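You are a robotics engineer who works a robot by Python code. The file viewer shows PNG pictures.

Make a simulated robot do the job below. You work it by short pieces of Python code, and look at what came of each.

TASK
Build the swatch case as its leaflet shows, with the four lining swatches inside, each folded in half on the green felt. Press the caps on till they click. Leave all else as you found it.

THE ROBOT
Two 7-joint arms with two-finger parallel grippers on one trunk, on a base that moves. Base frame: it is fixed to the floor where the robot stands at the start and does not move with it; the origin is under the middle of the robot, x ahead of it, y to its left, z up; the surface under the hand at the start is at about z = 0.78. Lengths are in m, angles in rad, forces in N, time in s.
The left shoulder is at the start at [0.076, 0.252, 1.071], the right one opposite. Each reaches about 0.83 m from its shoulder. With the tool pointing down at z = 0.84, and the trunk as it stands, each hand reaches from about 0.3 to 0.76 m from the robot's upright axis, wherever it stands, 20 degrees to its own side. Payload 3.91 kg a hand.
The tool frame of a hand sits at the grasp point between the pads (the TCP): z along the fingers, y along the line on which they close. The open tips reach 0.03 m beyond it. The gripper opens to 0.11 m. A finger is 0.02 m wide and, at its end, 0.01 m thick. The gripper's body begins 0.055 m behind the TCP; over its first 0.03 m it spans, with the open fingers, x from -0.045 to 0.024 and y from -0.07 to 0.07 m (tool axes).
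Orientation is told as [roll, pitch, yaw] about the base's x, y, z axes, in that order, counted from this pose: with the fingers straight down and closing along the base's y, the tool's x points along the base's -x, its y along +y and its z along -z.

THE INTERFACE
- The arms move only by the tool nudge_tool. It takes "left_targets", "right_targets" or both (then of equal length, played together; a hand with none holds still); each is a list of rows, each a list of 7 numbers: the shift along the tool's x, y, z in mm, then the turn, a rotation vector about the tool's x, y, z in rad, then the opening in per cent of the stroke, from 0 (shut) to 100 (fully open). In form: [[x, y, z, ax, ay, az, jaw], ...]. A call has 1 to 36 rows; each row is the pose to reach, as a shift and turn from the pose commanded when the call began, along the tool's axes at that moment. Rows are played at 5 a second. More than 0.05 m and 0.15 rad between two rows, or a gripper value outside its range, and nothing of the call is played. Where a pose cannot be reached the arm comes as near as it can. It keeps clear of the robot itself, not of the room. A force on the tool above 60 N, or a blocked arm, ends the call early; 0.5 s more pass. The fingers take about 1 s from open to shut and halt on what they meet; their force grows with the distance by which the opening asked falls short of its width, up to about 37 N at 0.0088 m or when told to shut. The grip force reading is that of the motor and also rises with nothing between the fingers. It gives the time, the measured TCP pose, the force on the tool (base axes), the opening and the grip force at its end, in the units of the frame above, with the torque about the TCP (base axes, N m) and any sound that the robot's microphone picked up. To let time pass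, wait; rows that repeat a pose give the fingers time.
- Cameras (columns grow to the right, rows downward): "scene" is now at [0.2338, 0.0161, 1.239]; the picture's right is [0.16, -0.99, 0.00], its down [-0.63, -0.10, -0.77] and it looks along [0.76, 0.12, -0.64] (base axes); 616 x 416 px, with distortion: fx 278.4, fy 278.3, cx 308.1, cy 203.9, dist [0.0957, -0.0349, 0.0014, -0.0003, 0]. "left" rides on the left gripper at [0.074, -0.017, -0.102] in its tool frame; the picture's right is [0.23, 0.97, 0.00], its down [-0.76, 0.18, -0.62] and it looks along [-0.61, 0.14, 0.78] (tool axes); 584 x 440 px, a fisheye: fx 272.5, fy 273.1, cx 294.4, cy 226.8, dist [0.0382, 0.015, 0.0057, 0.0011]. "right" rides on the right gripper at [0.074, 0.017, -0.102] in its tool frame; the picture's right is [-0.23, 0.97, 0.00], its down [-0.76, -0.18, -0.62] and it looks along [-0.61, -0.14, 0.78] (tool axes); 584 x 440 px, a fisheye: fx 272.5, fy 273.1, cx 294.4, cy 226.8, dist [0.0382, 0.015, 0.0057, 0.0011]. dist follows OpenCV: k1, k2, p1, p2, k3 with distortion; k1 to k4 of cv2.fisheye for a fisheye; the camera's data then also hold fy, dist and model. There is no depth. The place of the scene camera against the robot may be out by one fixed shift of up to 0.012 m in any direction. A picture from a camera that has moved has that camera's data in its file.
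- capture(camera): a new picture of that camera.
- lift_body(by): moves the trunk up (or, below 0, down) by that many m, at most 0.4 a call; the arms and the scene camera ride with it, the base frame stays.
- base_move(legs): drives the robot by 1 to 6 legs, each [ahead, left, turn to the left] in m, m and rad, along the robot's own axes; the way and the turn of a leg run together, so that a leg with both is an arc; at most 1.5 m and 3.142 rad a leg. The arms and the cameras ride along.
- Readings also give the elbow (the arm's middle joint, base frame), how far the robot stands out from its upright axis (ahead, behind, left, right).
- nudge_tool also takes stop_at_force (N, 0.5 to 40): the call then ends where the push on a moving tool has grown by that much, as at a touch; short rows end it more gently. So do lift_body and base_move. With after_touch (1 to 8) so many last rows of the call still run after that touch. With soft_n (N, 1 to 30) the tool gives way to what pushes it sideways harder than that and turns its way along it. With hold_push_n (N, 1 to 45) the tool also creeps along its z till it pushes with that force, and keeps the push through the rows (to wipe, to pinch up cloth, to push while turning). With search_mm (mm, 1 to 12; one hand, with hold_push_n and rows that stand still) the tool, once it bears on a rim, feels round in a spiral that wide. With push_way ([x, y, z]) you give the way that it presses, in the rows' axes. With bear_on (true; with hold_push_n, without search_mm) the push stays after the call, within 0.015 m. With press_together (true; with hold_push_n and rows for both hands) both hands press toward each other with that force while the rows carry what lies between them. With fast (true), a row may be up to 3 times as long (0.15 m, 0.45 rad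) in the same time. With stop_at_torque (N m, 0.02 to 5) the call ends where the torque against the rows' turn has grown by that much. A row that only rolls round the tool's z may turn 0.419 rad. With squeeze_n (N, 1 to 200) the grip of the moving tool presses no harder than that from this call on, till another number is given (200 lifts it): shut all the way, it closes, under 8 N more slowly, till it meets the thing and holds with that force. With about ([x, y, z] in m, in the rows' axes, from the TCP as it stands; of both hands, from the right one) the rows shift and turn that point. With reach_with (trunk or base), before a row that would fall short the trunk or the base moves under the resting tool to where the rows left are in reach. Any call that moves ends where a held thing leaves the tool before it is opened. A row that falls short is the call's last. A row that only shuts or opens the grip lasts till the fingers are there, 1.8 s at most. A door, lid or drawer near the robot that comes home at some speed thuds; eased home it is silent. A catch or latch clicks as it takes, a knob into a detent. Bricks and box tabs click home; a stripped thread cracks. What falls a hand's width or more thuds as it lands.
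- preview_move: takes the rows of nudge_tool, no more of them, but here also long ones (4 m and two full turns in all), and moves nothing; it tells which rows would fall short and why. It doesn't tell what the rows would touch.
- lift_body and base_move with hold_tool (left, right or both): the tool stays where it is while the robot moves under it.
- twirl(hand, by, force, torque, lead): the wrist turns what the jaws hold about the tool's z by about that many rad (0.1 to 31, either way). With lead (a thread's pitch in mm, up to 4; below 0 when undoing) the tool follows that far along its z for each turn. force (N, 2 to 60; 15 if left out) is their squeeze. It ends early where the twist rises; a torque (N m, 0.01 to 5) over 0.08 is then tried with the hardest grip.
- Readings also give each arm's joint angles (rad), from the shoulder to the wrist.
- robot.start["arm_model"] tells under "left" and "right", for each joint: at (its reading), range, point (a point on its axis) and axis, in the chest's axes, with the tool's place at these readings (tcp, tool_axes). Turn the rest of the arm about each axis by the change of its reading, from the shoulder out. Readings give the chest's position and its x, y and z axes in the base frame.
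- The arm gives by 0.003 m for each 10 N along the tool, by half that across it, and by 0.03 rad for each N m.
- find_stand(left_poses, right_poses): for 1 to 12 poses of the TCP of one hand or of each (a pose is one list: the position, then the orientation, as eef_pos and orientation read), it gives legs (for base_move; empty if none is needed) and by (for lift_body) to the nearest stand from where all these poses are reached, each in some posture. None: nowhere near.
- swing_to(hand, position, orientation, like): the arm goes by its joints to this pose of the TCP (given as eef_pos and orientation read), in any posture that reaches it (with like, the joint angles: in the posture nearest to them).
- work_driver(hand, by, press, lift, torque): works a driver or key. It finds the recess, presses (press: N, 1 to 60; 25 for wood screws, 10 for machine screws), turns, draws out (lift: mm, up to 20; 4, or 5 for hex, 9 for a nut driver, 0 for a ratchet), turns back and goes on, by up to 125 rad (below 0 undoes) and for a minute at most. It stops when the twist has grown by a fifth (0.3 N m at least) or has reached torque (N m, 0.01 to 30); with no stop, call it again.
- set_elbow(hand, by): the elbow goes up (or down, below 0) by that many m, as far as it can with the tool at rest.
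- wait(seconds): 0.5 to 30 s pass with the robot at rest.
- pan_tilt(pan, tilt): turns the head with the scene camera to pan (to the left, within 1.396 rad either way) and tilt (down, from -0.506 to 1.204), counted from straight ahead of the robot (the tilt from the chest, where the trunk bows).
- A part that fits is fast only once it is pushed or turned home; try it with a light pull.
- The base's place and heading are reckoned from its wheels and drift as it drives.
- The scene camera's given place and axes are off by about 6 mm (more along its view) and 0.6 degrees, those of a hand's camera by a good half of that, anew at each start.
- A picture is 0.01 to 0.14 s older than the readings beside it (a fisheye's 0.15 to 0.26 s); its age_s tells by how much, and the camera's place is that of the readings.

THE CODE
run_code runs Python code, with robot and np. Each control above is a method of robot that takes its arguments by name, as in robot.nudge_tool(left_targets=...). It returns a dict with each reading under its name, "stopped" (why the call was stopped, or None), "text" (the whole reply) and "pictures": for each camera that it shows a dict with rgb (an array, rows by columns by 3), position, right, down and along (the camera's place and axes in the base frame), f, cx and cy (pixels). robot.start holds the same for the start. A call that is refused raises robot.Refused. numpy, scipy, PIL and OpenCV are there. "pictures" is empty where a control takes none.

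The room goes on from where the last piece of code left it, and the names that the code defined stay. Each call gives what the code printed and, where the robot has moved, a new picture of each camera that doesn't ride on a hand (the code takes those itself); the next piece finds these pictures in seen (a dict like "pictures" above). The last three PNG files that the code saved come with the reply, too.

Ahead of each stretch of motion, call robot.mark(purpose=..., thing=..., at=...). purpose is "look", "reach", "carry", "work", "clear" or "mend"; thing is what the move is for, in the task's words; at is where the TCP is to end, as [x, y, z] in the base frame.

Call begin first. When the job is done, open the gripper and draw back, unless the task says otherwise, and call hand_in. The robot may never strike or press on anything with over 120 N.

Request:
begin()

```text
The code runs in /workdir/runs/start0.
clock: 0.0
left_eef_pos: [0.3618, 0.442, 0.9462]
left_orientation: [-0.004, 0.007, 0.007]
left_ft_force: [0.0, 0.0, 0.0]
left_ft_torque: [0.0, 0.0, 0.0]
left_gripper_width: 0.11
left_grip_force: 0.1
left_joint angles: [0.867, 1.756, -0.206, 2.176, 1.785, -1.566, 0.564]
left_elbow: [0.0858, 0.5799, 1.133]
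right_eef_pos: [0.3357, -0.336, 1.0536]
right_orientation: [0.002, 0.005, -0.002]
right_ft_force: [0.0, 0.0, 0.0]
right_ft_torque: [0.0, 0.0, 0.0]
right_gripper_width: 0.11
right_grip_force: 0.1
right_joint angles: [0.454, 1.988, 0.545, 2.274, -0.976, 1.607, -2.29]
right_elbow: [0.1159, -0.5501, 1.2169]
trunk travel left (down, up): [-0.335, 0.18]
robot x, y, heading: [0.0003, -0.0001, -0.004]
stands out: [0.41, 0.31, 0.65, 0.63]
chest position: [0.0584, 0.0001, 1.0818]
chest axes: [[0.8509, 0.0, -0.5254], [0.0, 1.0, 0.0], [0.5254, 0.0, 0.8509]]
head pan, tilt: [0.162, 0.691]
at 0 s; pictures: scene
```

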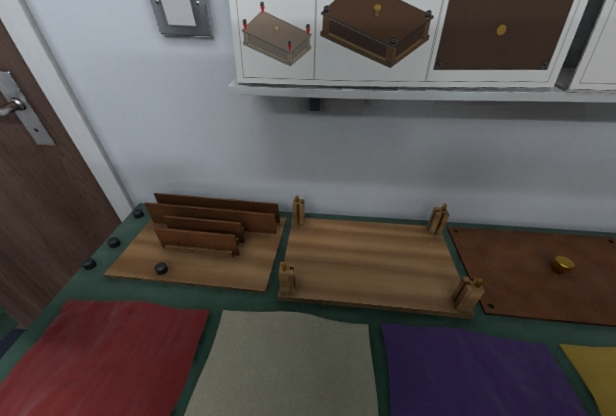

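```python
from PIL import Image
import cv2, json
print(robot.start.keys())
print({k:v for k,v in robot.start.items() if k not in ('pictures','text')})
def save(p,name,scale=2):
    im=Image.fromarray(p['rgb']); im=im.resize((im.width*scale,im.height*scale),Image.LANCZOS); im.save(name)
for c in ['left','right','scene']:
    r=robot.capture(camera=c)
    p=r['pictures'][c]
    print(c,{k:v for k,v in p.items() if k!='rgb'})
    save(p,c+'.png')
```

```text
dict_keys(['stopped', 'text', 'clock', 'left_eef_pos', 'left_orientation', 'left_ft_force', 'left_ft_torque', 'left_gripper_width', 'left_grip_force', 'left_joint angles', 'left_elbow', 'right_eef_pos', 'right_orientation', 'right_ft_force', 'right_ft_torque', 'right_gripper_width', 'right_grip_force', 'right_joint angles', 'right_elbow', 'trunk travel left (down, up)', 'robot x, y, heading', 'stands out', 'chest position', 'chest axes', 'head pan, tilt', 'pictures', 'arm_model'])
{'stopped': None, 'clock': 0.0, 'left_eef_pos': [0.3618, 0.442, 0.9462], 'left_orientation': [-0.004, 0.007, 0.007], 'left_ft_force': [0.0, 0.0, 0.0], 'left_ft_torque': [0.0, 0.0, 0.0], 'left_gripper_width': 0.11, 'left_grip_force': 0.1, 'left_joint angles': [0.867, 1.756, -0.206, 2.176, 1.785, -1.566, 0.564], 'left_elbow': [0.0858, 0.5799, 1.133], 'right_eef_pos': [0.3357, -0.336, 1.0536], 'right_orientation': [0.002, 0.005, -0.002], 'right_ft_force': [0.0, 0.0, 0.0], 'right_ft_torque': [0.0, 0.0, 0.0], 'right_gripper_width': 0.11, 'right_grip_force': 0.1, 'right_joint angles': [0.454, 1.988, 0.545, 2.274, -0.976, 1.607, -2.29], 'right_elbow': [0.1159, -0.5501, 1.2169], 'trunk travel left (down, up)': [-0.335, 0.18], 'robot x, y, heading': [0.0003, -0.0001, -0.004], 'stands out': [0.41, 0.31, 0.65, 0.63], 'chest position': [0.0584, 0.0001, 1.0818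], 'chest axes': [[0.8509, 0.0, -0.5254], [0.0, 1.0, 0.0], [0.5254, 0.0, 0.8509]], 'head pan, tilt': [0.162, 0.691], 'arm_model': {'left': {'at': [0.86691, 1.75493, -0.20647, 2.17608, 1.78495, -1.56591, 0.56374], 'range': [[-1.15192, 2.96706], [-0.40143, 2.56563], [-2.56563, 2.56563], [0.03491, 2.51327], [-2.86234, 2.86234], [-2.00713, 2.00713], [-3.00197, 3.00197]], 'point': [[0.02, 0.182, 0.0], [0.02, 0.252, 0.0], [0.0061, 0.3502, 0.0118], [-0.0028, 0.5803, 0.0579], [0.0786, 0.5532, 0.1145], [0.2304, 0.4428, 0.2062], [0.259, 0.4426, 0.1592]], 'axis': [[0.0, -1.0, 0.0], [0.6472, 0.0, 0.7624], [0.1396, -0.9831, -0.1185], [0.6009, 0.1792, -0.779], [-0.7266, 0.5285, -0.4389], [-0.4531, -0.8489, -0.2721], [-0.5199, 0.0037, 0.8542]], 'slides': [False, False, False, False, False, False, False], 'tcp': [0.3292, 0.4421, 0.0439], 'tool_axes': [[-0.8542, -0.0068, -0.5199], [-0.0039, 1.0, -0.0067], [0.5199, -0.0037, -0.8542]]}, 'right': {'at': [0.45291, 1.98776, 0.54384, 2.27451, -0.97529, 1.60658, -2.28917], 'range': [[-1.15192, 2.96706], [-0.40143, 2.56563], [-2.56563, 2.56563], [0.03491, 2.51327], [-2.86234, 2.86234], [-2.00713, 2.00713], [-3.00197, 3.00197]], 'point': [[0.02, -0.182, 0.0], [0.02, -0.252, 0.0], [0.0023, -0.3433, 0.0364], [-0.0221, -0.55, 0.1452], [0.0382, -0.493, 0.2058], [0.1517, -0.336, 0.284], [0.1804, -0.336, 0.237]], 'axis': [[0.0, -1.0, 0.0], [-0.8992, 0.0, -0.4376], [-0.1772, -0.9143, 0.3642], [-0.8076, 0.3466, 0.4772], [0.5435, 0.7514, 0.3742], [-0.6425, 0.6593, -0.3906], [0.5203, 0.0011, -0.854]], 'slides': [False, False, False, False, False, False, False], 'tcp': [0.2506, -0.3358, 0.1217], 'tool_axes': [[-0.854, 0.0014, -0.5203], [0.0006, 1.0, 0.0017], [0.5203, 0.0011, -0.854]]}}}
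left {'position': array([0.2888, 0.4251, 1.0488]), 'right': array([-0.2351,  0.972 , -0.0021]), 'down': array([0.764 , 0.1861, 0.6178]), 'along': array([ 0.6009,  0.1436, -0.7863]), 'f': 272.5, 'cx': 294.4, 'cy': 226.8, 'fy': 273.1, 'dist': array([0.0382, 0.015 , 0.0057, 0.0011]), 'model': 'fisheye', 'age_s': 0.206}
right {'position': array([ 0.2623, -0.3191,  1.156 ]), 'right': array([2.273e-01, 9.738e-01, 1.000e-04]), 'down': array([ 0.765 , -0.1786,  0.6187]), 'along': array([ 0.6026, -0.1406, -0.7856]), 'f': 272.5, 'cx': 294.4, 'cy': 226.8, 'fy': 273.1, 'dist': array([0.0382, 0.015 , 0.0057, 0.0011]), 'model': 'fisheye', 'age_s': 0.209}
scene {'position': array([0.2338, 0.0161, 1.239 ]), 'right': array([ 0.1621, -0.9868,  0.    ]), 'down': array([-0.6291, -0.1034, -0.7704]), 'along': array([ 0.7602,  0.1249, -0.6375]), 'f': 278.4, 'cx': 308.1, 'cy': 203.9, 'fy': 278.3, 'dist': array([ 0.0957, -0.0349,  0.0014, -0.0003,  0.    ]), 'model': 'radial', 'age_s': 0.129}
at 0 s; pictures: left.png, right.png, scene.png
```

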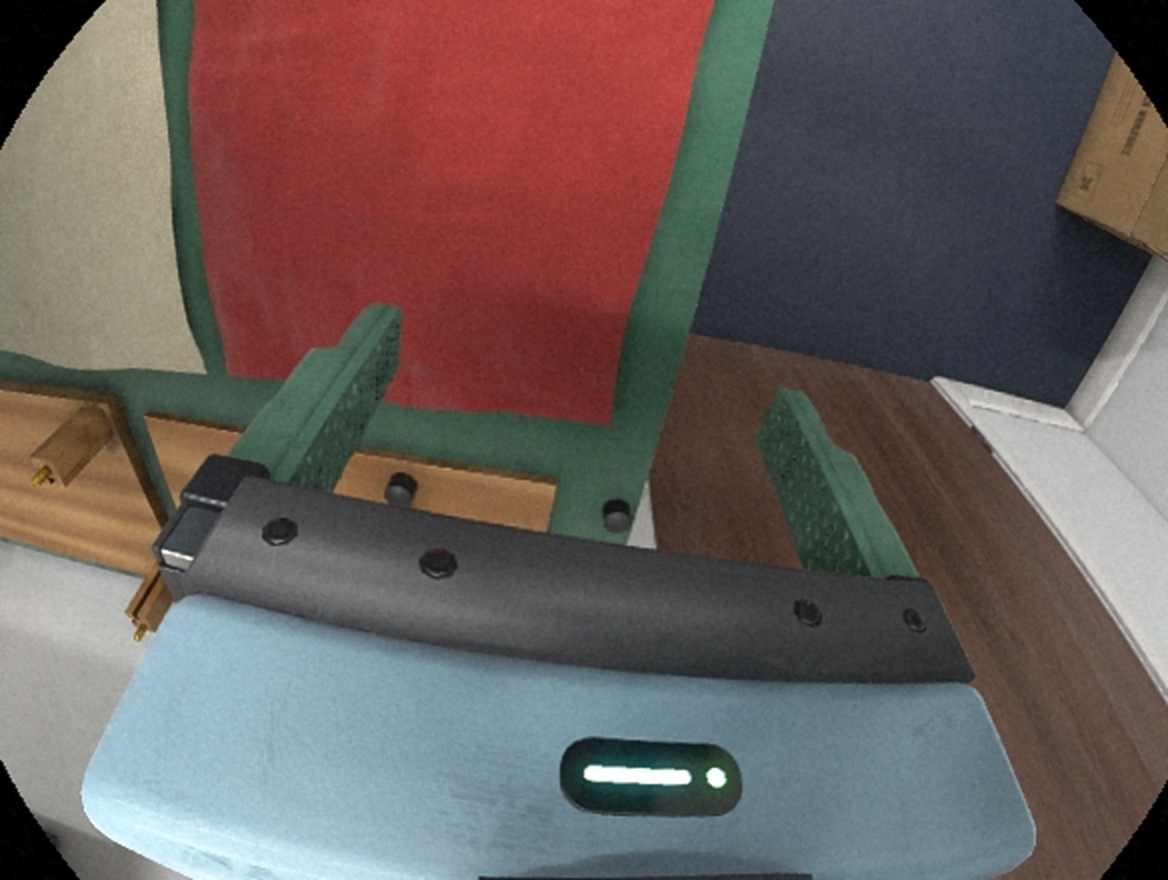

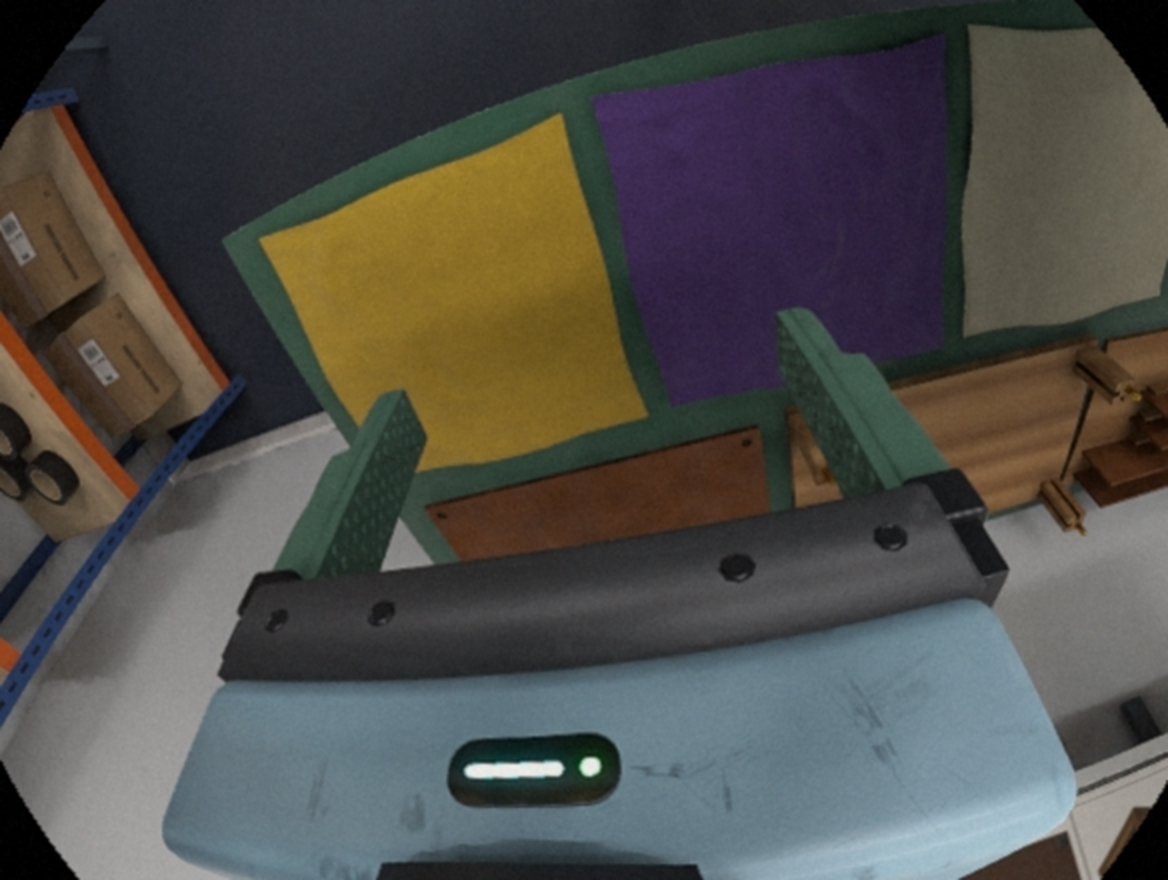

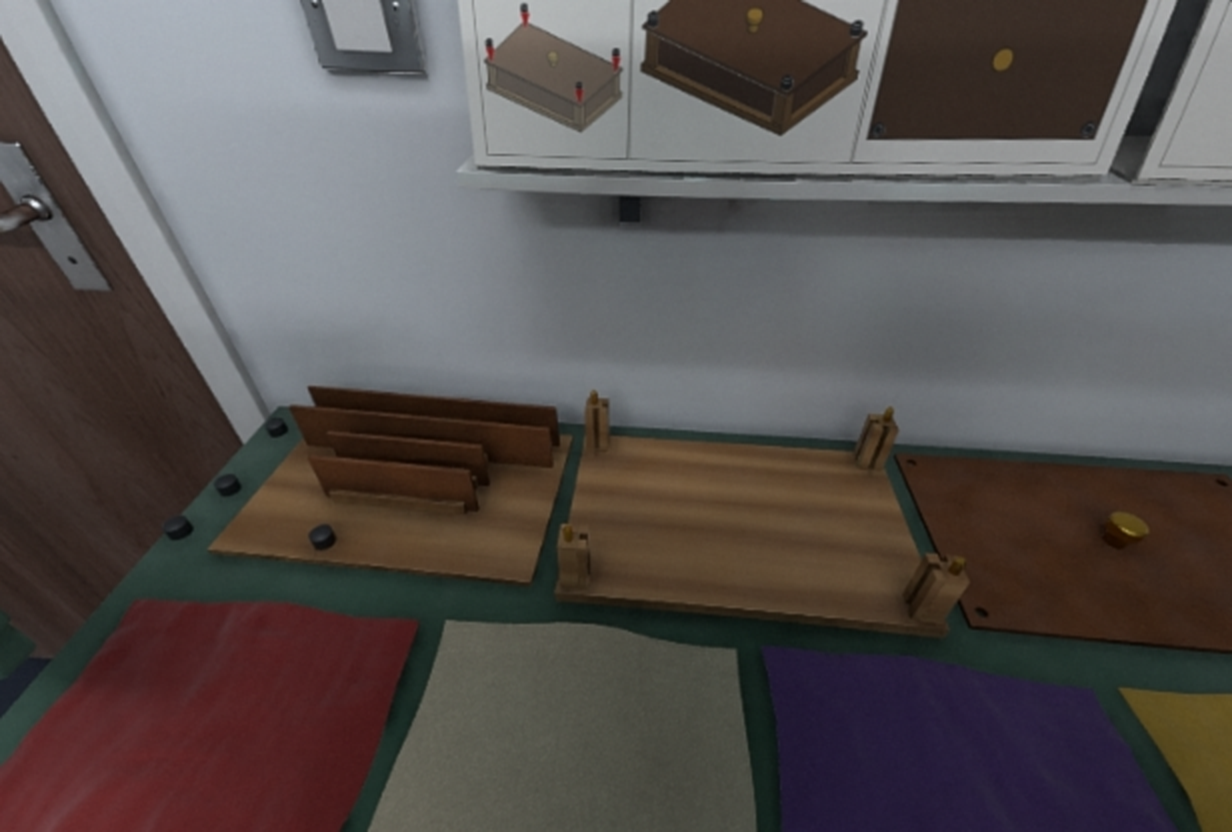

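```python
P0={c:robot.capture(camera=c)['pictures'][c] for c in ['left','right','scene']}
robot.mark(purpose="look",thing="leaflet",at=[0.3618,0.442,0.9462])
r=robot.pan_tilt(pan=-0.2,tilt=0.0)
print(r['text'])
p=robot.capture(camera='scene')['pictures']['scene']; PL=p
save(p,'leaf.png',3)
```

```text
clock: 1.5
left_eef_pos: [0.3618, 0.442, 0.9462]
left_orientation: [-0.004, 0.007, 0.007]
left_ft_force: [-0.1, 0.1, 0.1]
left_ft_torque: [-0.01, -0.01, 0.0]
left_gripper_width: 0.11
left_grip_force: 0.0
left_joint angles: [0.867, 1.756, -0.206, 2.176, 1.785, -1.566, 0.564]
left_elbow: [0.087, 0.58, 1.1331]
right_eef_pos: [0.3357, -0.336, 1.0536]
right_orientation: [0.002, 0.005, -0.002]
right_ft_force: [-0.1, 0.1, 0.0]
right_ft_torque: [-0.01, -0.01, 0.0]
right_gripper_width: 0.11
right_grip_force: 0.1
right_joint angles: [0.452, 1.988, 0.545, 2.274, -0.976, 1.607, -2.29]
right_elbow: [0.1159, -0.5501, 1.2169]
trunk travel left (down, up): [-0.335, 0.18]
robot x, y, heading: [0.0003, -0.0001, -0.004]
stands out: [0.41, 0.31, 0.65, 0.63]
chest position: [0.0584, 0.0001, 1.0818]
chest axes: [[0.8509, 0.0, -0.5254], [0.0, 1.0, 0.0], [0.5254, 0.0, 0.8509]]
head pan, tilt: [-0.201, -0.002]
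at 1 s; pictures: scene, leaf.png
```

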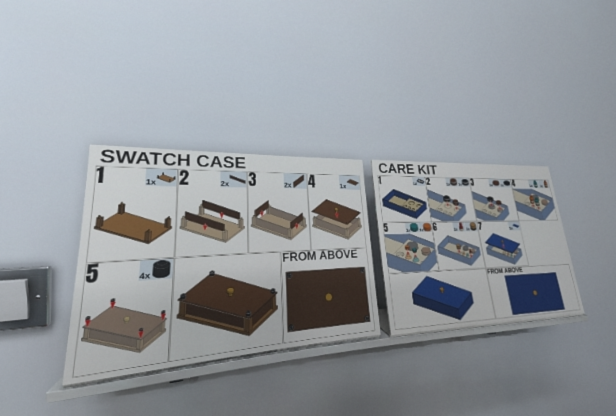

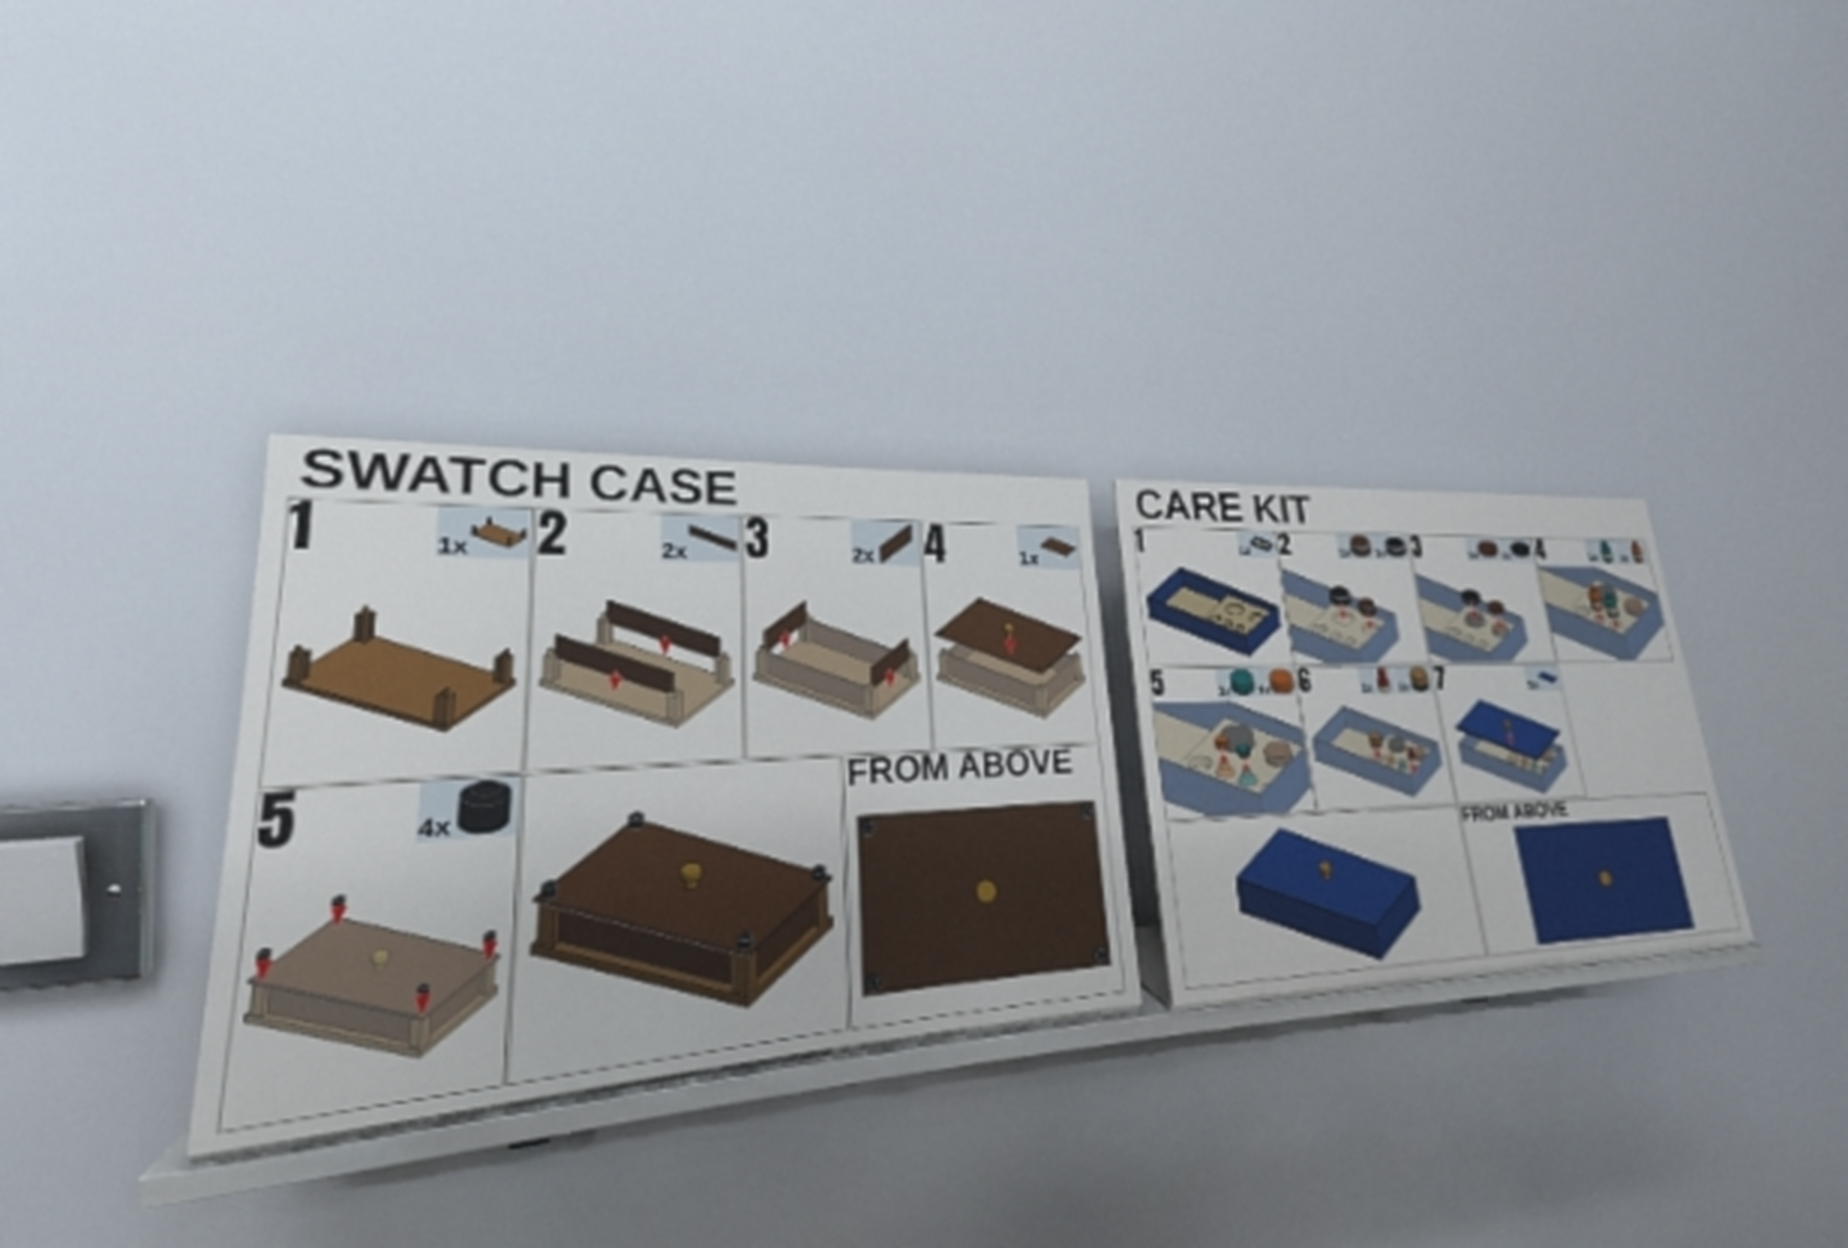

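```python
def cap(c,n=1):
    ps=[robot.capture(camera=c)['pictures'][c] for _ in range(n)]
    p=dict(ps[-1]); p['rgb']=np.mean([q['rgb'].astype(float) for q in ps],0).round().astype(np.uint8)
    return p
def crop(p,box,name,scale=6,gamma=1.0):
    a=p['rgb'].astype(float)/255
    a=(a**gamma*255).astype(np.uint8)
    im=Image.fromarray(a).crop(box); im=im.resize((im.width*scale,im.height*scale),Image.BICUBIC); im.save(name)
PL=cap('scene',6)
crop(PL,(70,140,390,390),'leafz.png',5,0.8)
robot.mark(purpose="look",thing="swatches and case parts",at=[0.3618,0.442,0.9462])
r=robot.pan_tilt(pan=0.0,tilt=1.0)
S1=cap('scene',6)
print({k:v for k,v in S1.items() if k!='rgb'})
save(S1,'s1.png',3)
```

```text
{'position': array([ 2.1550e-01, -1.0000e-04,  1.2113e+00]), 'right': array([-0.0019, -1.    ,  0.    ]), 'down': array([-0.8414,  0.0016, -0.5405]), 'along': array([ 0.5405, -0.001 , -0.8414]), 'f': 278.4, 'cx': 308.1, 'cy': 203.9, 'fy': 278.3, 'dist': array([ 0.0957, -0.0349,  0.0014, -0.0003,  0.    ]), 'model': 'radial', 'age_s': 0.128}
at 3 s; pictures: scene, leafz.png, s1.png
```

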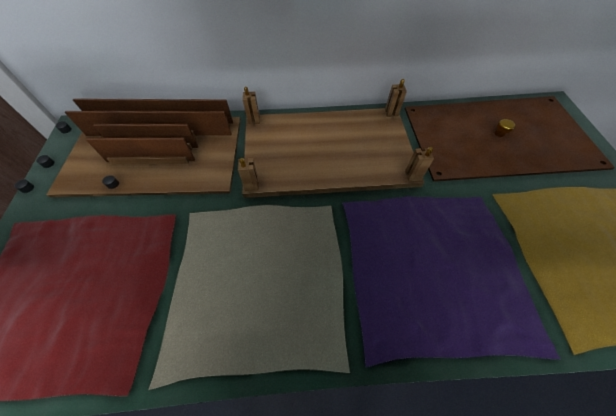

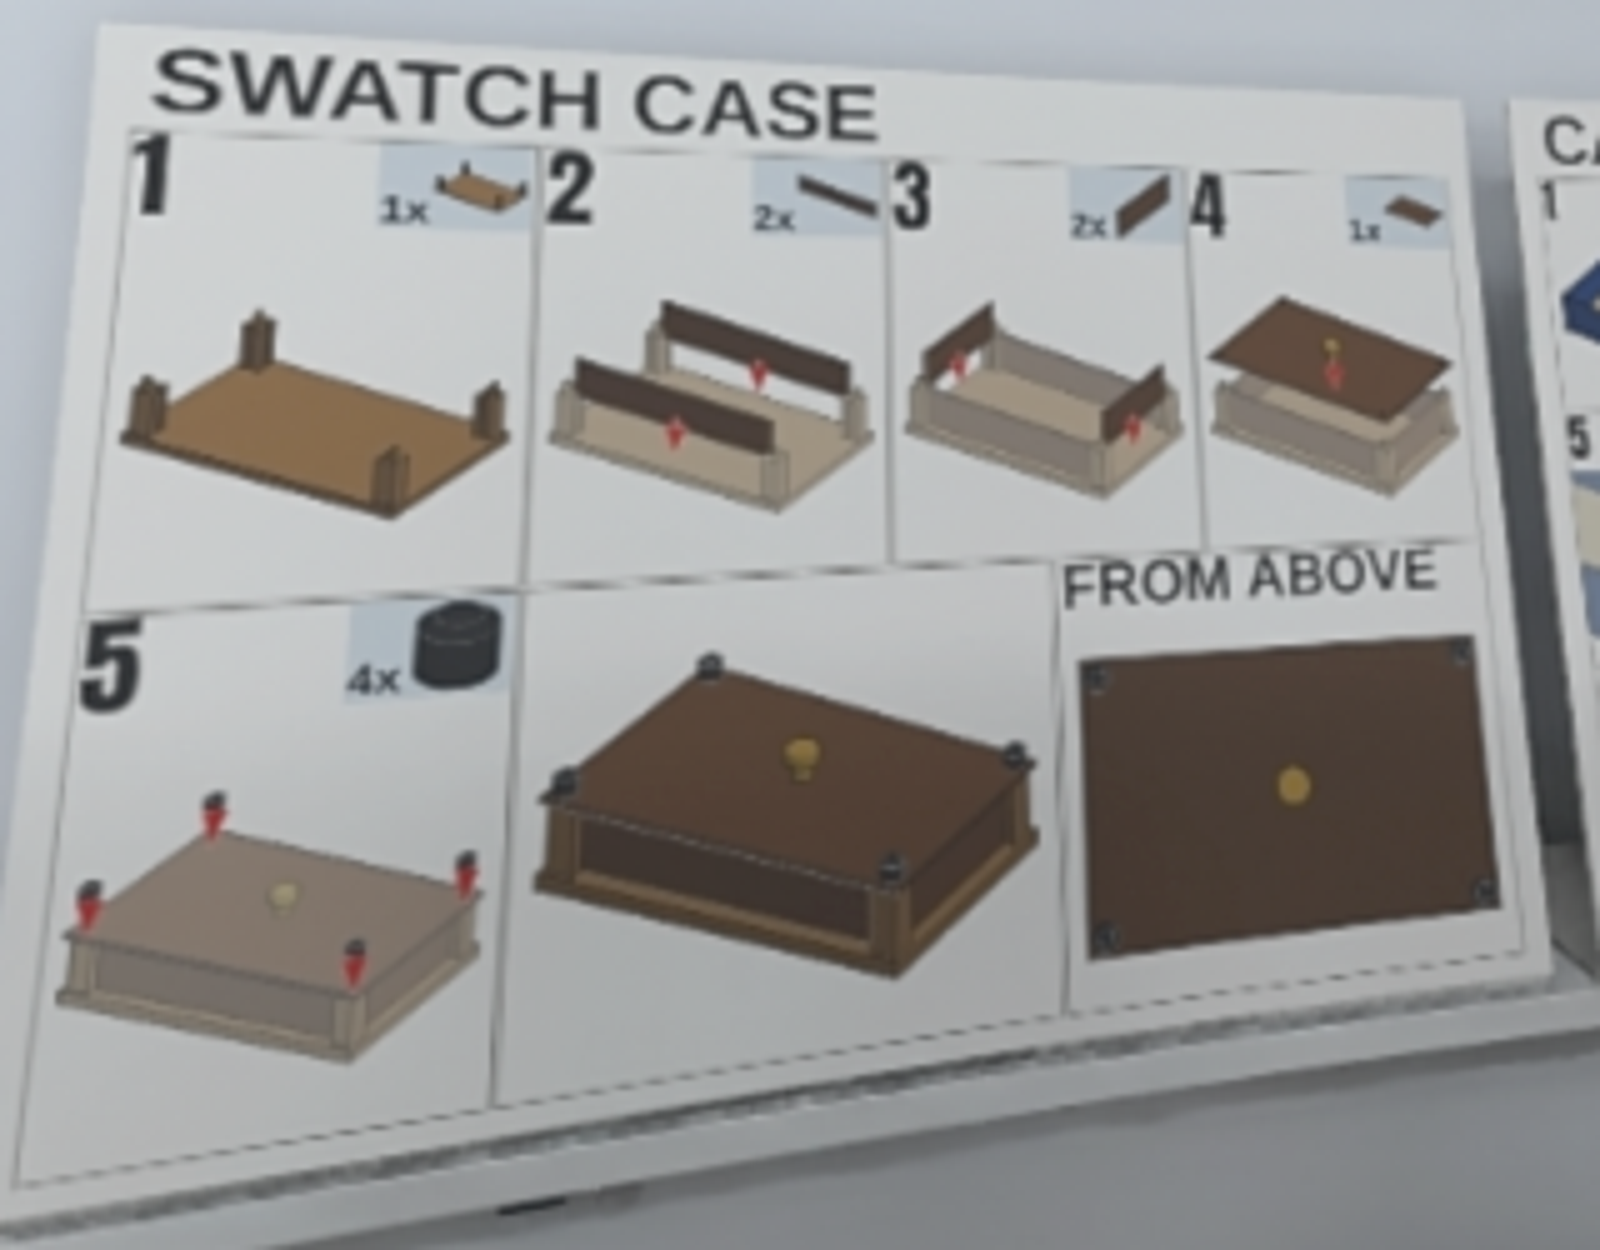

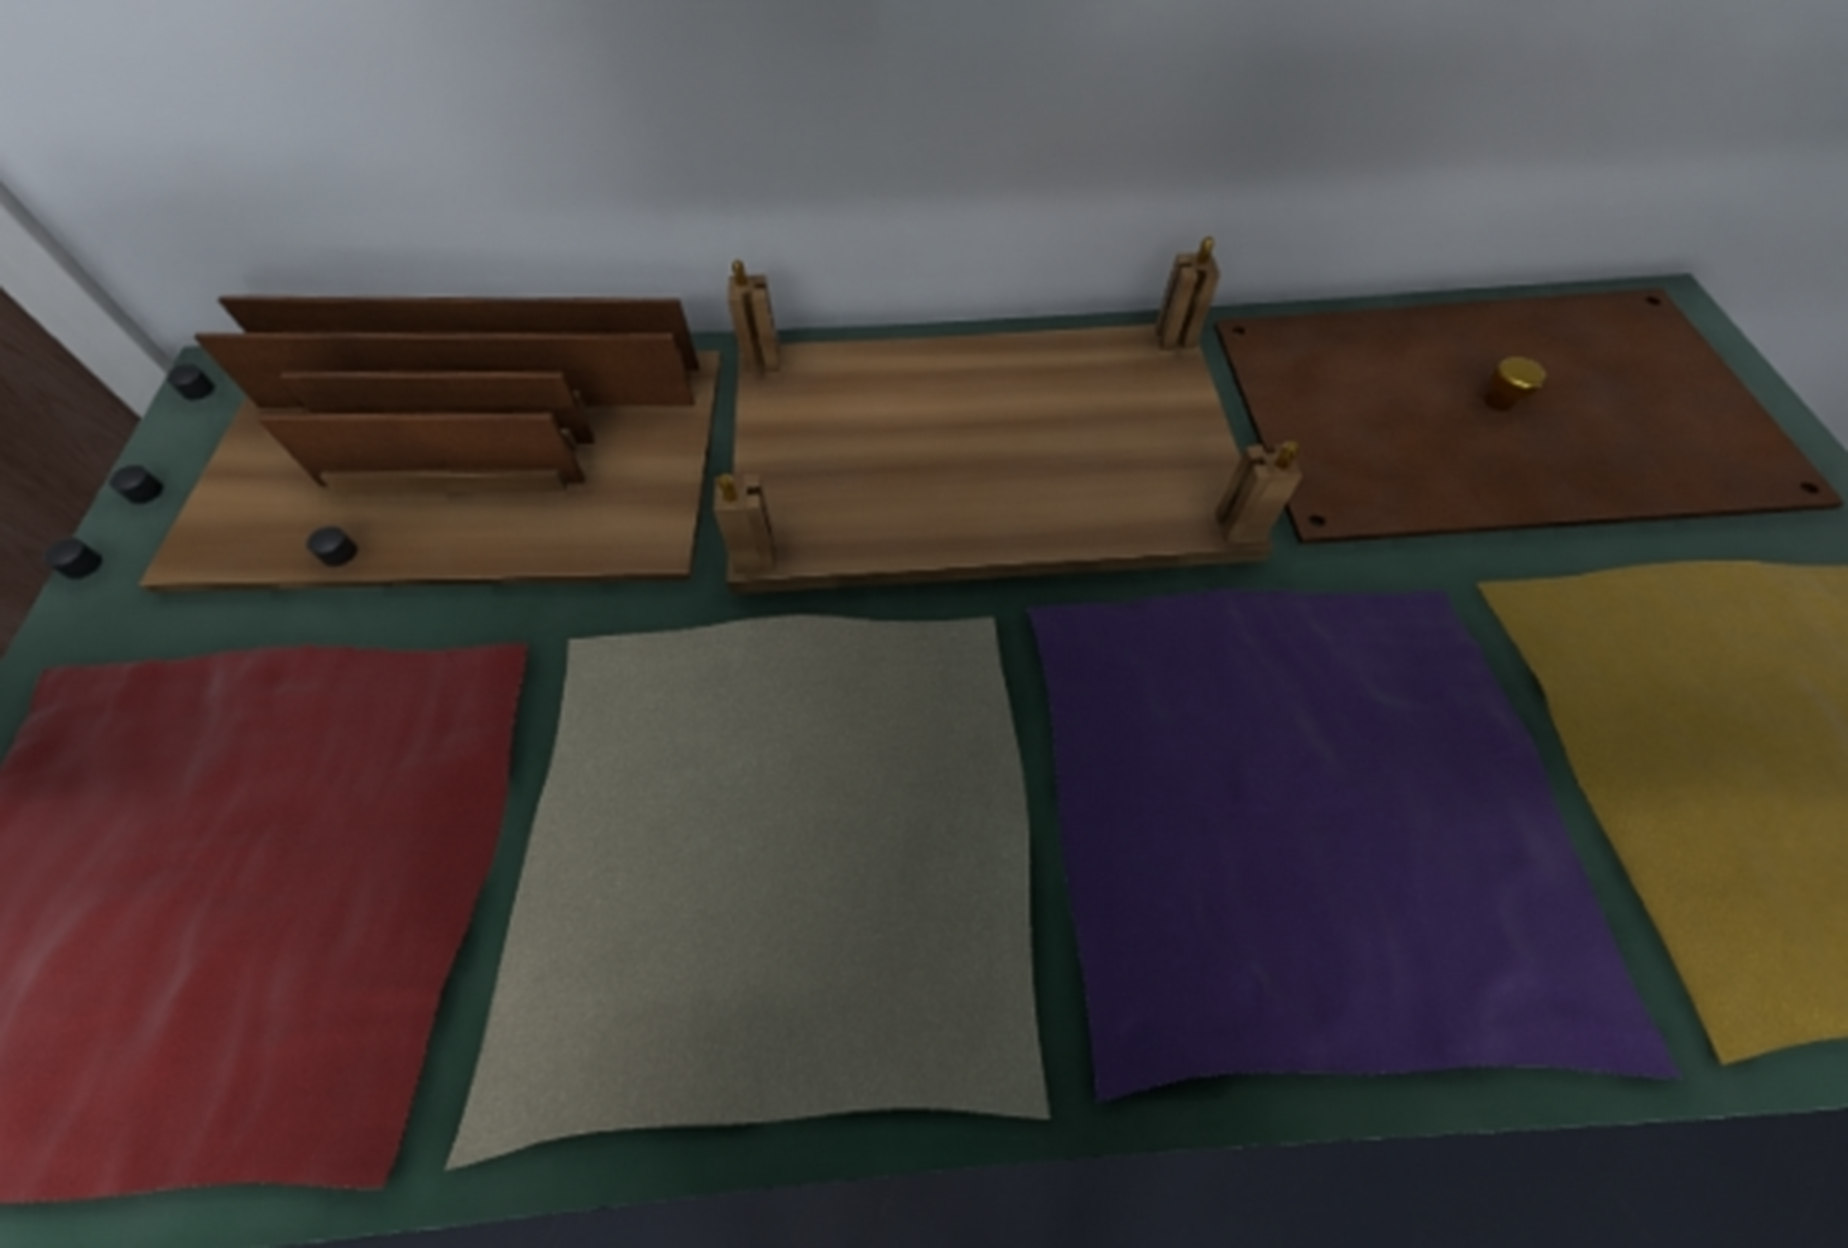

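```python
from scipy.spatial.transform import Rotation as Rot
from PIL import ImageDraw
def camR(p): return np.array([p['right'],p['down'],p['along']]).T
def Kof(p): return np.array([[p['f'],0,p['cx']],[0,p['fy'],p['cy']],[0,0,1.]])
def ray(p,uv):
    uv=np.array(uv,float).reshape(-1,1,2)
    if p['model']=='fisheye':
        xd=(uv[:,0,0]-p['cx'])/p['f']; yd=(uv[:,0,1]-p['cy'])/p['fy']
        rd=np.hypot(xd,yd); th=rd.copy(); k=p['dist']
        for _ in range(20):
            f=th*(1+k[0]*th**2+k[1]*th**4+k[2]*th**6+k[3]*th**8)-rd
            df=1+3*k[0]*th**2+5*k[1]*th**4+7*k[2]*th**6+9*k[3]*th**8
            th-=f/df
        s=np.sin(th)/np.maximum(rd,1e-9)
        d=np.stack([xd*s,yd*s,np.cos(th)],1)
    else:
        n=cv2.undistortPointsIter(uv,Kof(p),np.array(p['dist'],float),None,None,(3,50,1e-9))[:,0]
        d=np.c_[n,np.ones(len(n))]; d/=np.linalg.norm(d,axis=1)[:,None]
    return d@camR(p).T
def proj(p,X):
    X=np.array(X,float).reshape(-1,3); c=(X-p['position'])@np.linalg.inv(camR(p)).T
    k=p['dist']
    if p['model']=='fisheye':
        r=np.hypot(c[:,0],c[:,1]); th=np.arctan2(r,c[:,2])
        rd=th*(1+k[0]*th**2+k[1]*th**4+k[2]*th**6+k[3]*th**8)
        x=c[:,0]/np.maximum(r,1e-9)*rd; y=c[:,1]/np.maximum(r,1e-9)*rd
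    else:
        x0=c[:,0]/c[:,2]; y0=c[:,1]/c[:,2]; r2=x0**2+y0**2
        bad=(r2>2.2)|(c[:,2]<0)
        g=1+k[0]*r2+k[1]*r2**2+k[4]*r2**3
        x=x0*g+2*k[2]*x0*y0+k[3]*(r2+2*x0**2); y=y0*g+k[2]*(r2+2*y0**2)+2*k[3]*x0*y0
        x[bad]=1e3
    return np.stack([x*p['f']+p['cx'],y*p['fy']+p['cy']],1)
def onz(p,uv,z):
    d=ray(p,uv); t=(z-p['position'][2])/d[:,2]
    return p['position']+d*t[:,None]
def tri(obs):
    A=np.zeros((3,3)); b=np.zeros(3)
    for p,uv in obs:
        d=ray(p,uv)[0]; M=np.eye(3)-np.outer(d,d); A+=M; b+=M@p['position']
    X=np.linalg.solve(A,b)
    return X,[np.round(proj(p,X)[0]-uv,1) for p,uv in obs]
def ortho(p,z,xr,yr,res,name=None,grid=0.05,gamma=0.7,pts=None):
    xs=np.arange(xr[1],xr[0],-res); ys=np.arange(yr[1],yr[0],-res)
    Y,X=np.meshgrid(ys,xs)
    uv=proj(p,np.stack([X.ravel(),Y.ravel(),np.full(X.size,z)],1)).astype(np.float32)
    im=cv2.remap(p['rgb'],uv[:,0].reshape(X.shape),uv[:,1].reshape(X.shape),cv2.INTER_CUBIC)
    if name is None: return im,xs,ys
    im=((im/255.)**gamma*255).astype(np.uint8)
    I=Image.fromarray(im); d=ImageDraw.Draw(I,'RGBA')
    if grid:
        for x in np.arange(np.ceil(xr[0]/grid)*grid,xr[1],grid):
            v=(xr[1]-x)/res; d.line([(0,v),(I.width,v)],fill=(255,255,255,60)); d.text((2,v),'%.3f'%x,fill=(255,255,0))
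        for y in np.arange(np.ceil(yr[0]/grid)*grid,yr[1],grid):
            u=(yr[1]-y)/res; d.line([(u,0),(u,I.height)],fill=(255,255,255,60)); d.text((u+2,2),'%.3f'%y,fill=(255,255,0))
    if pts is not None:
        for q in pts:
            u=(yr[1]-q[1])/res; v=(xr[1]-q[0])/res; d.line([(u-6,v),(u+6,v)],fill=(0,255,255)); d.line([(u,v-6),(u,v+6)],fill=(0,255,255))
    I.save(name)
L0=cap('left',5); R0=cap('right',5)
ortho(S1,0.78,(0.2,0.9),(-0.7,0.7),0.0008,'o1.png')
ortho(R0,0.78,(0.2,0.9),(-0.7,0.7),0.0008,'o2.png')
ortho(L0,0.78,(0.2,0.9),(-0.7,0.7),0.0008,'o3.png')
```

```text
at 3 s; pictures: o1.png, o2.png, o3.png
```

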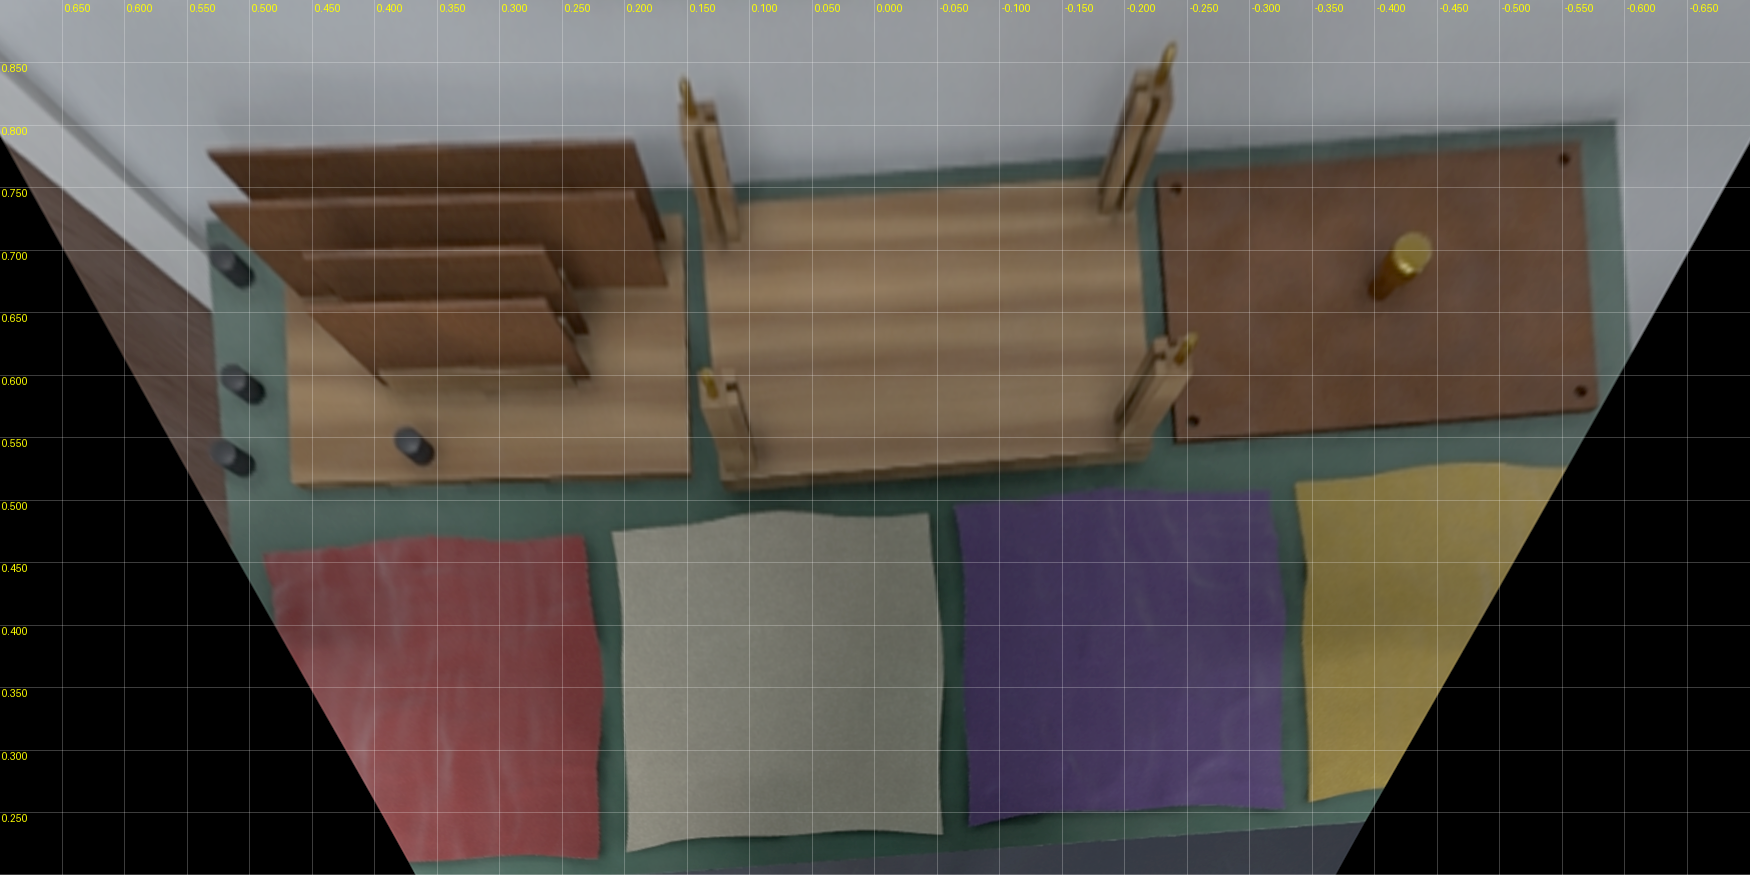

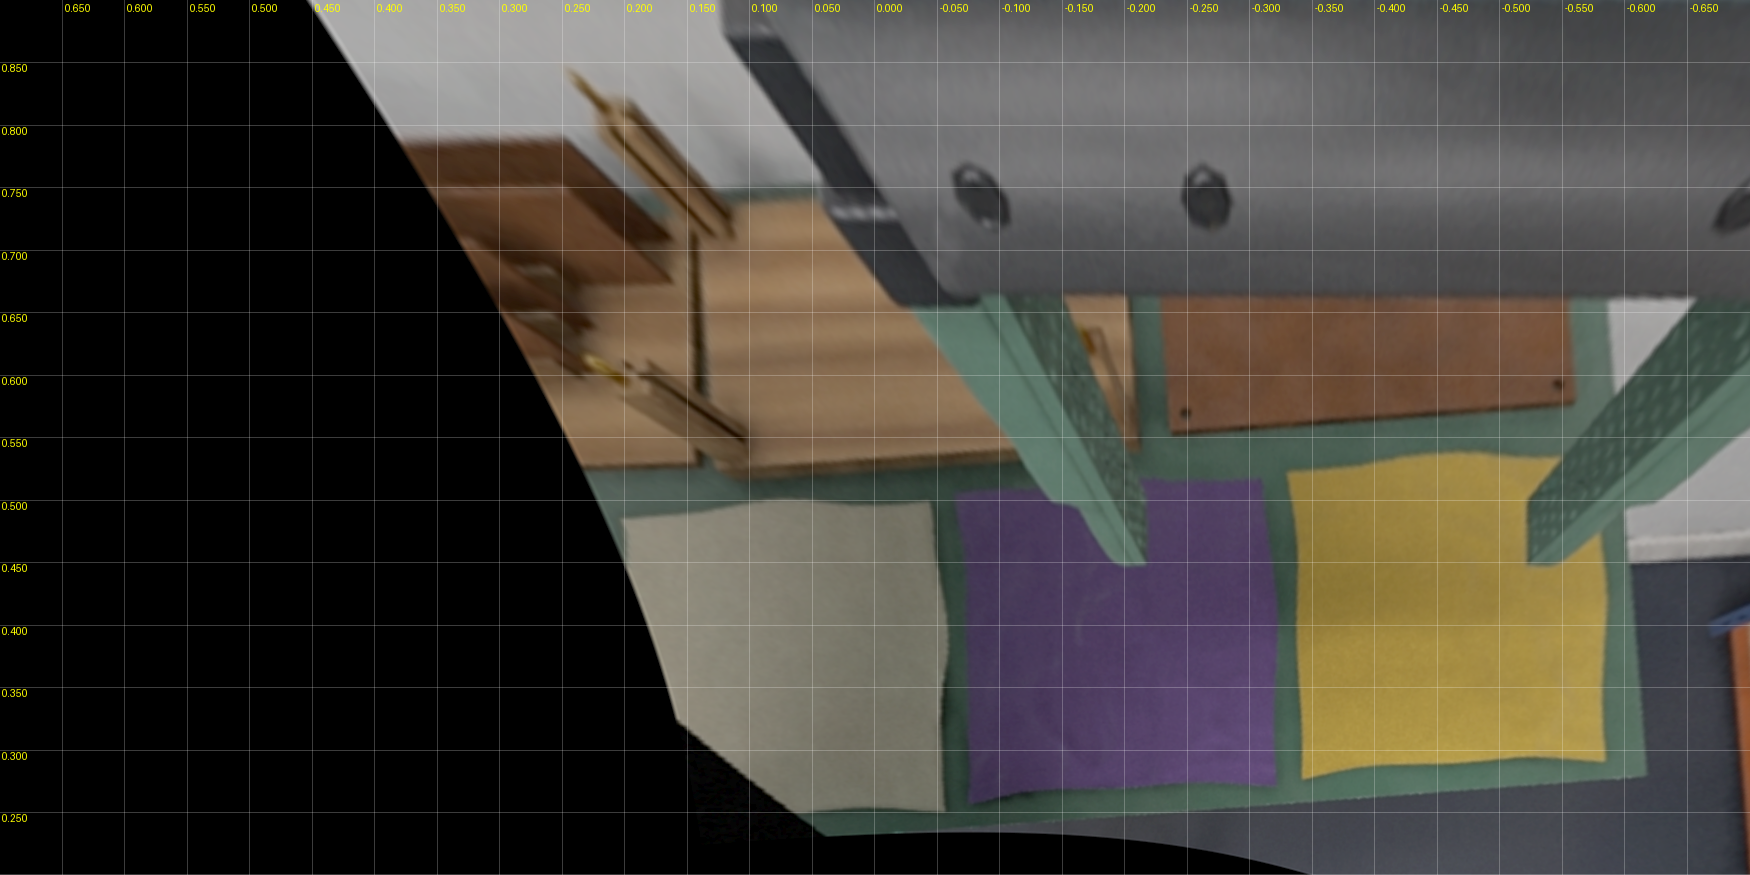

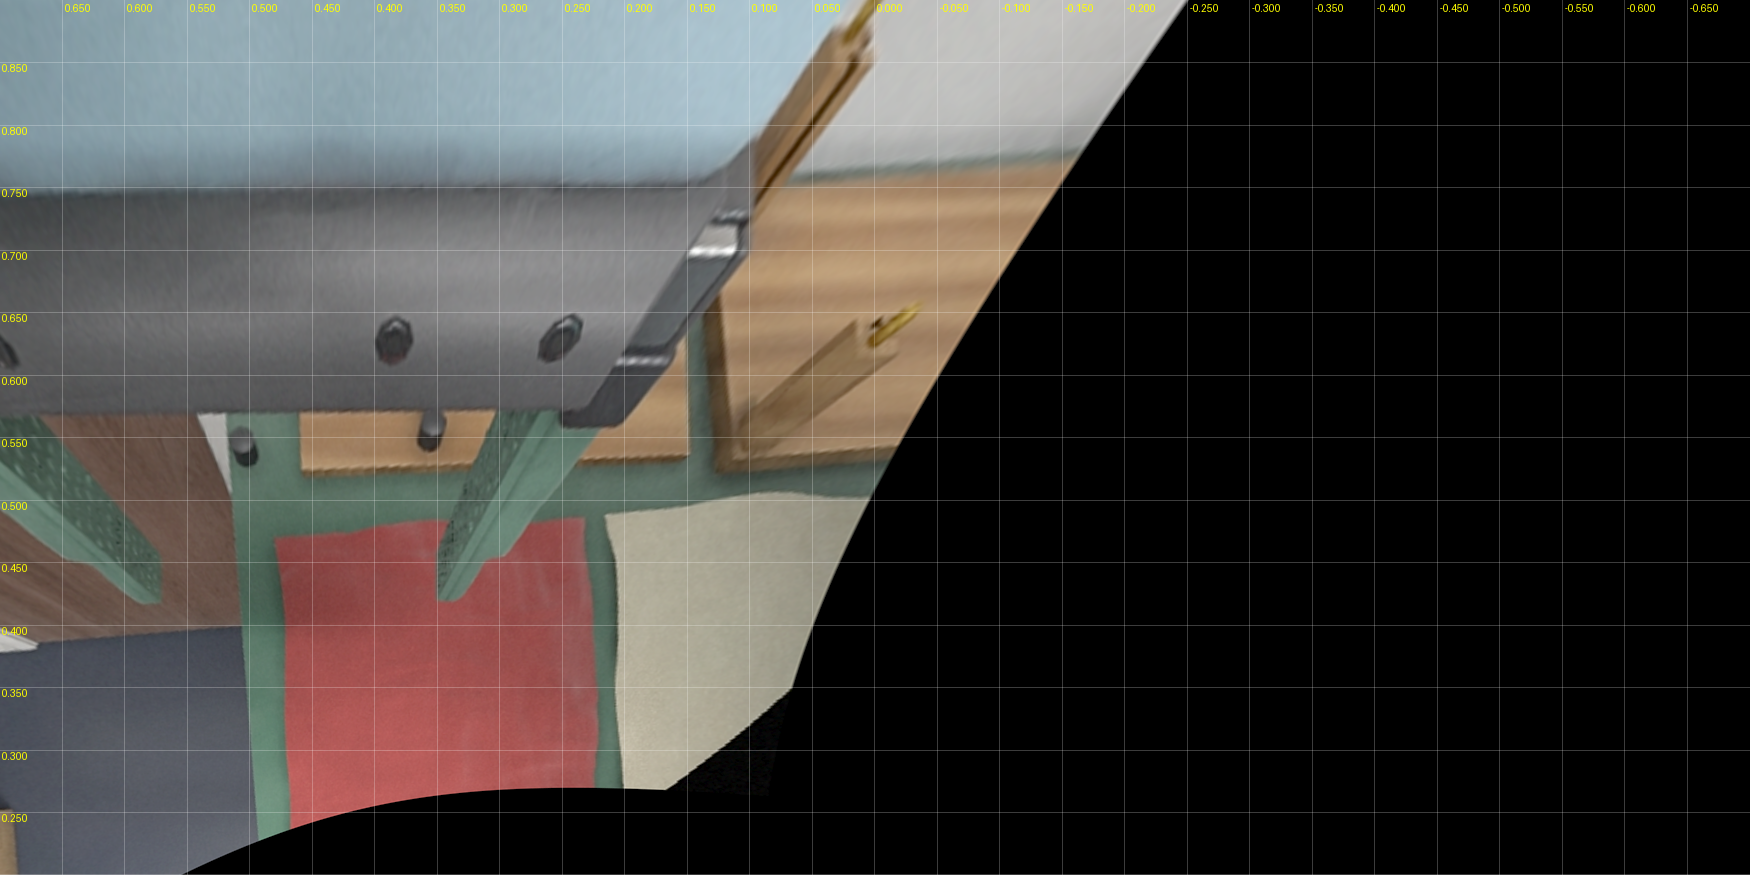

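```python
S1=cap('scene',16)
def cropg(p,box,name,scale=8,gamma=0.7,step=10,pts=None):
    a=p['rgb'].astype(float)/255
    a=(a**gamma*255).astype(np.uint8)
    im=Image.fromarray(a).crop(box); im=im.resize((im.width*scale,im.height*scale),Image.BICUBIC)
    d=ImageDraw.Draw(im,'RGBA')
    if step:
        for u in range(-(-box[0]//step)*step,box[2],step):
            x=(u-box[0]+0.5)*scale; d.line([(x,0),(x,im.height)],fill=(255,255,255,35)); d.text((x+2,2),str(u),fill=(255,255,0))
        for v in range(-(-box[1]//step)*step,box[3],step):
            y=(v-box[1]+0.5)*scale; d.line([(0,y),(im.width,y)],fill=(255,255,255,35)); d.text((2,y+1),str(v),fill=(255,255,0))
    if pts is not None:
        for q in pts:
            x=(q[0]-box[0]+0.5)*scale; y=(q[1]-box[1]+0.5)*scale
            d.line([(x-5,y),(x+5,y)],fill=(0,255,255)); d.line([(x,y-5),(x,y+5)],fill=(0,255,255))
    if name: im.save(name)
    return im
cropg(S1,(230,70,450,210),'a.png',8)
cropg(S1,(10,80,250,210),'b.png',7)
cropg(R0,(430,140,584,440),'c.png',5)
```

```text
at 3 s; pictures: a.png, b.png, c.png
```

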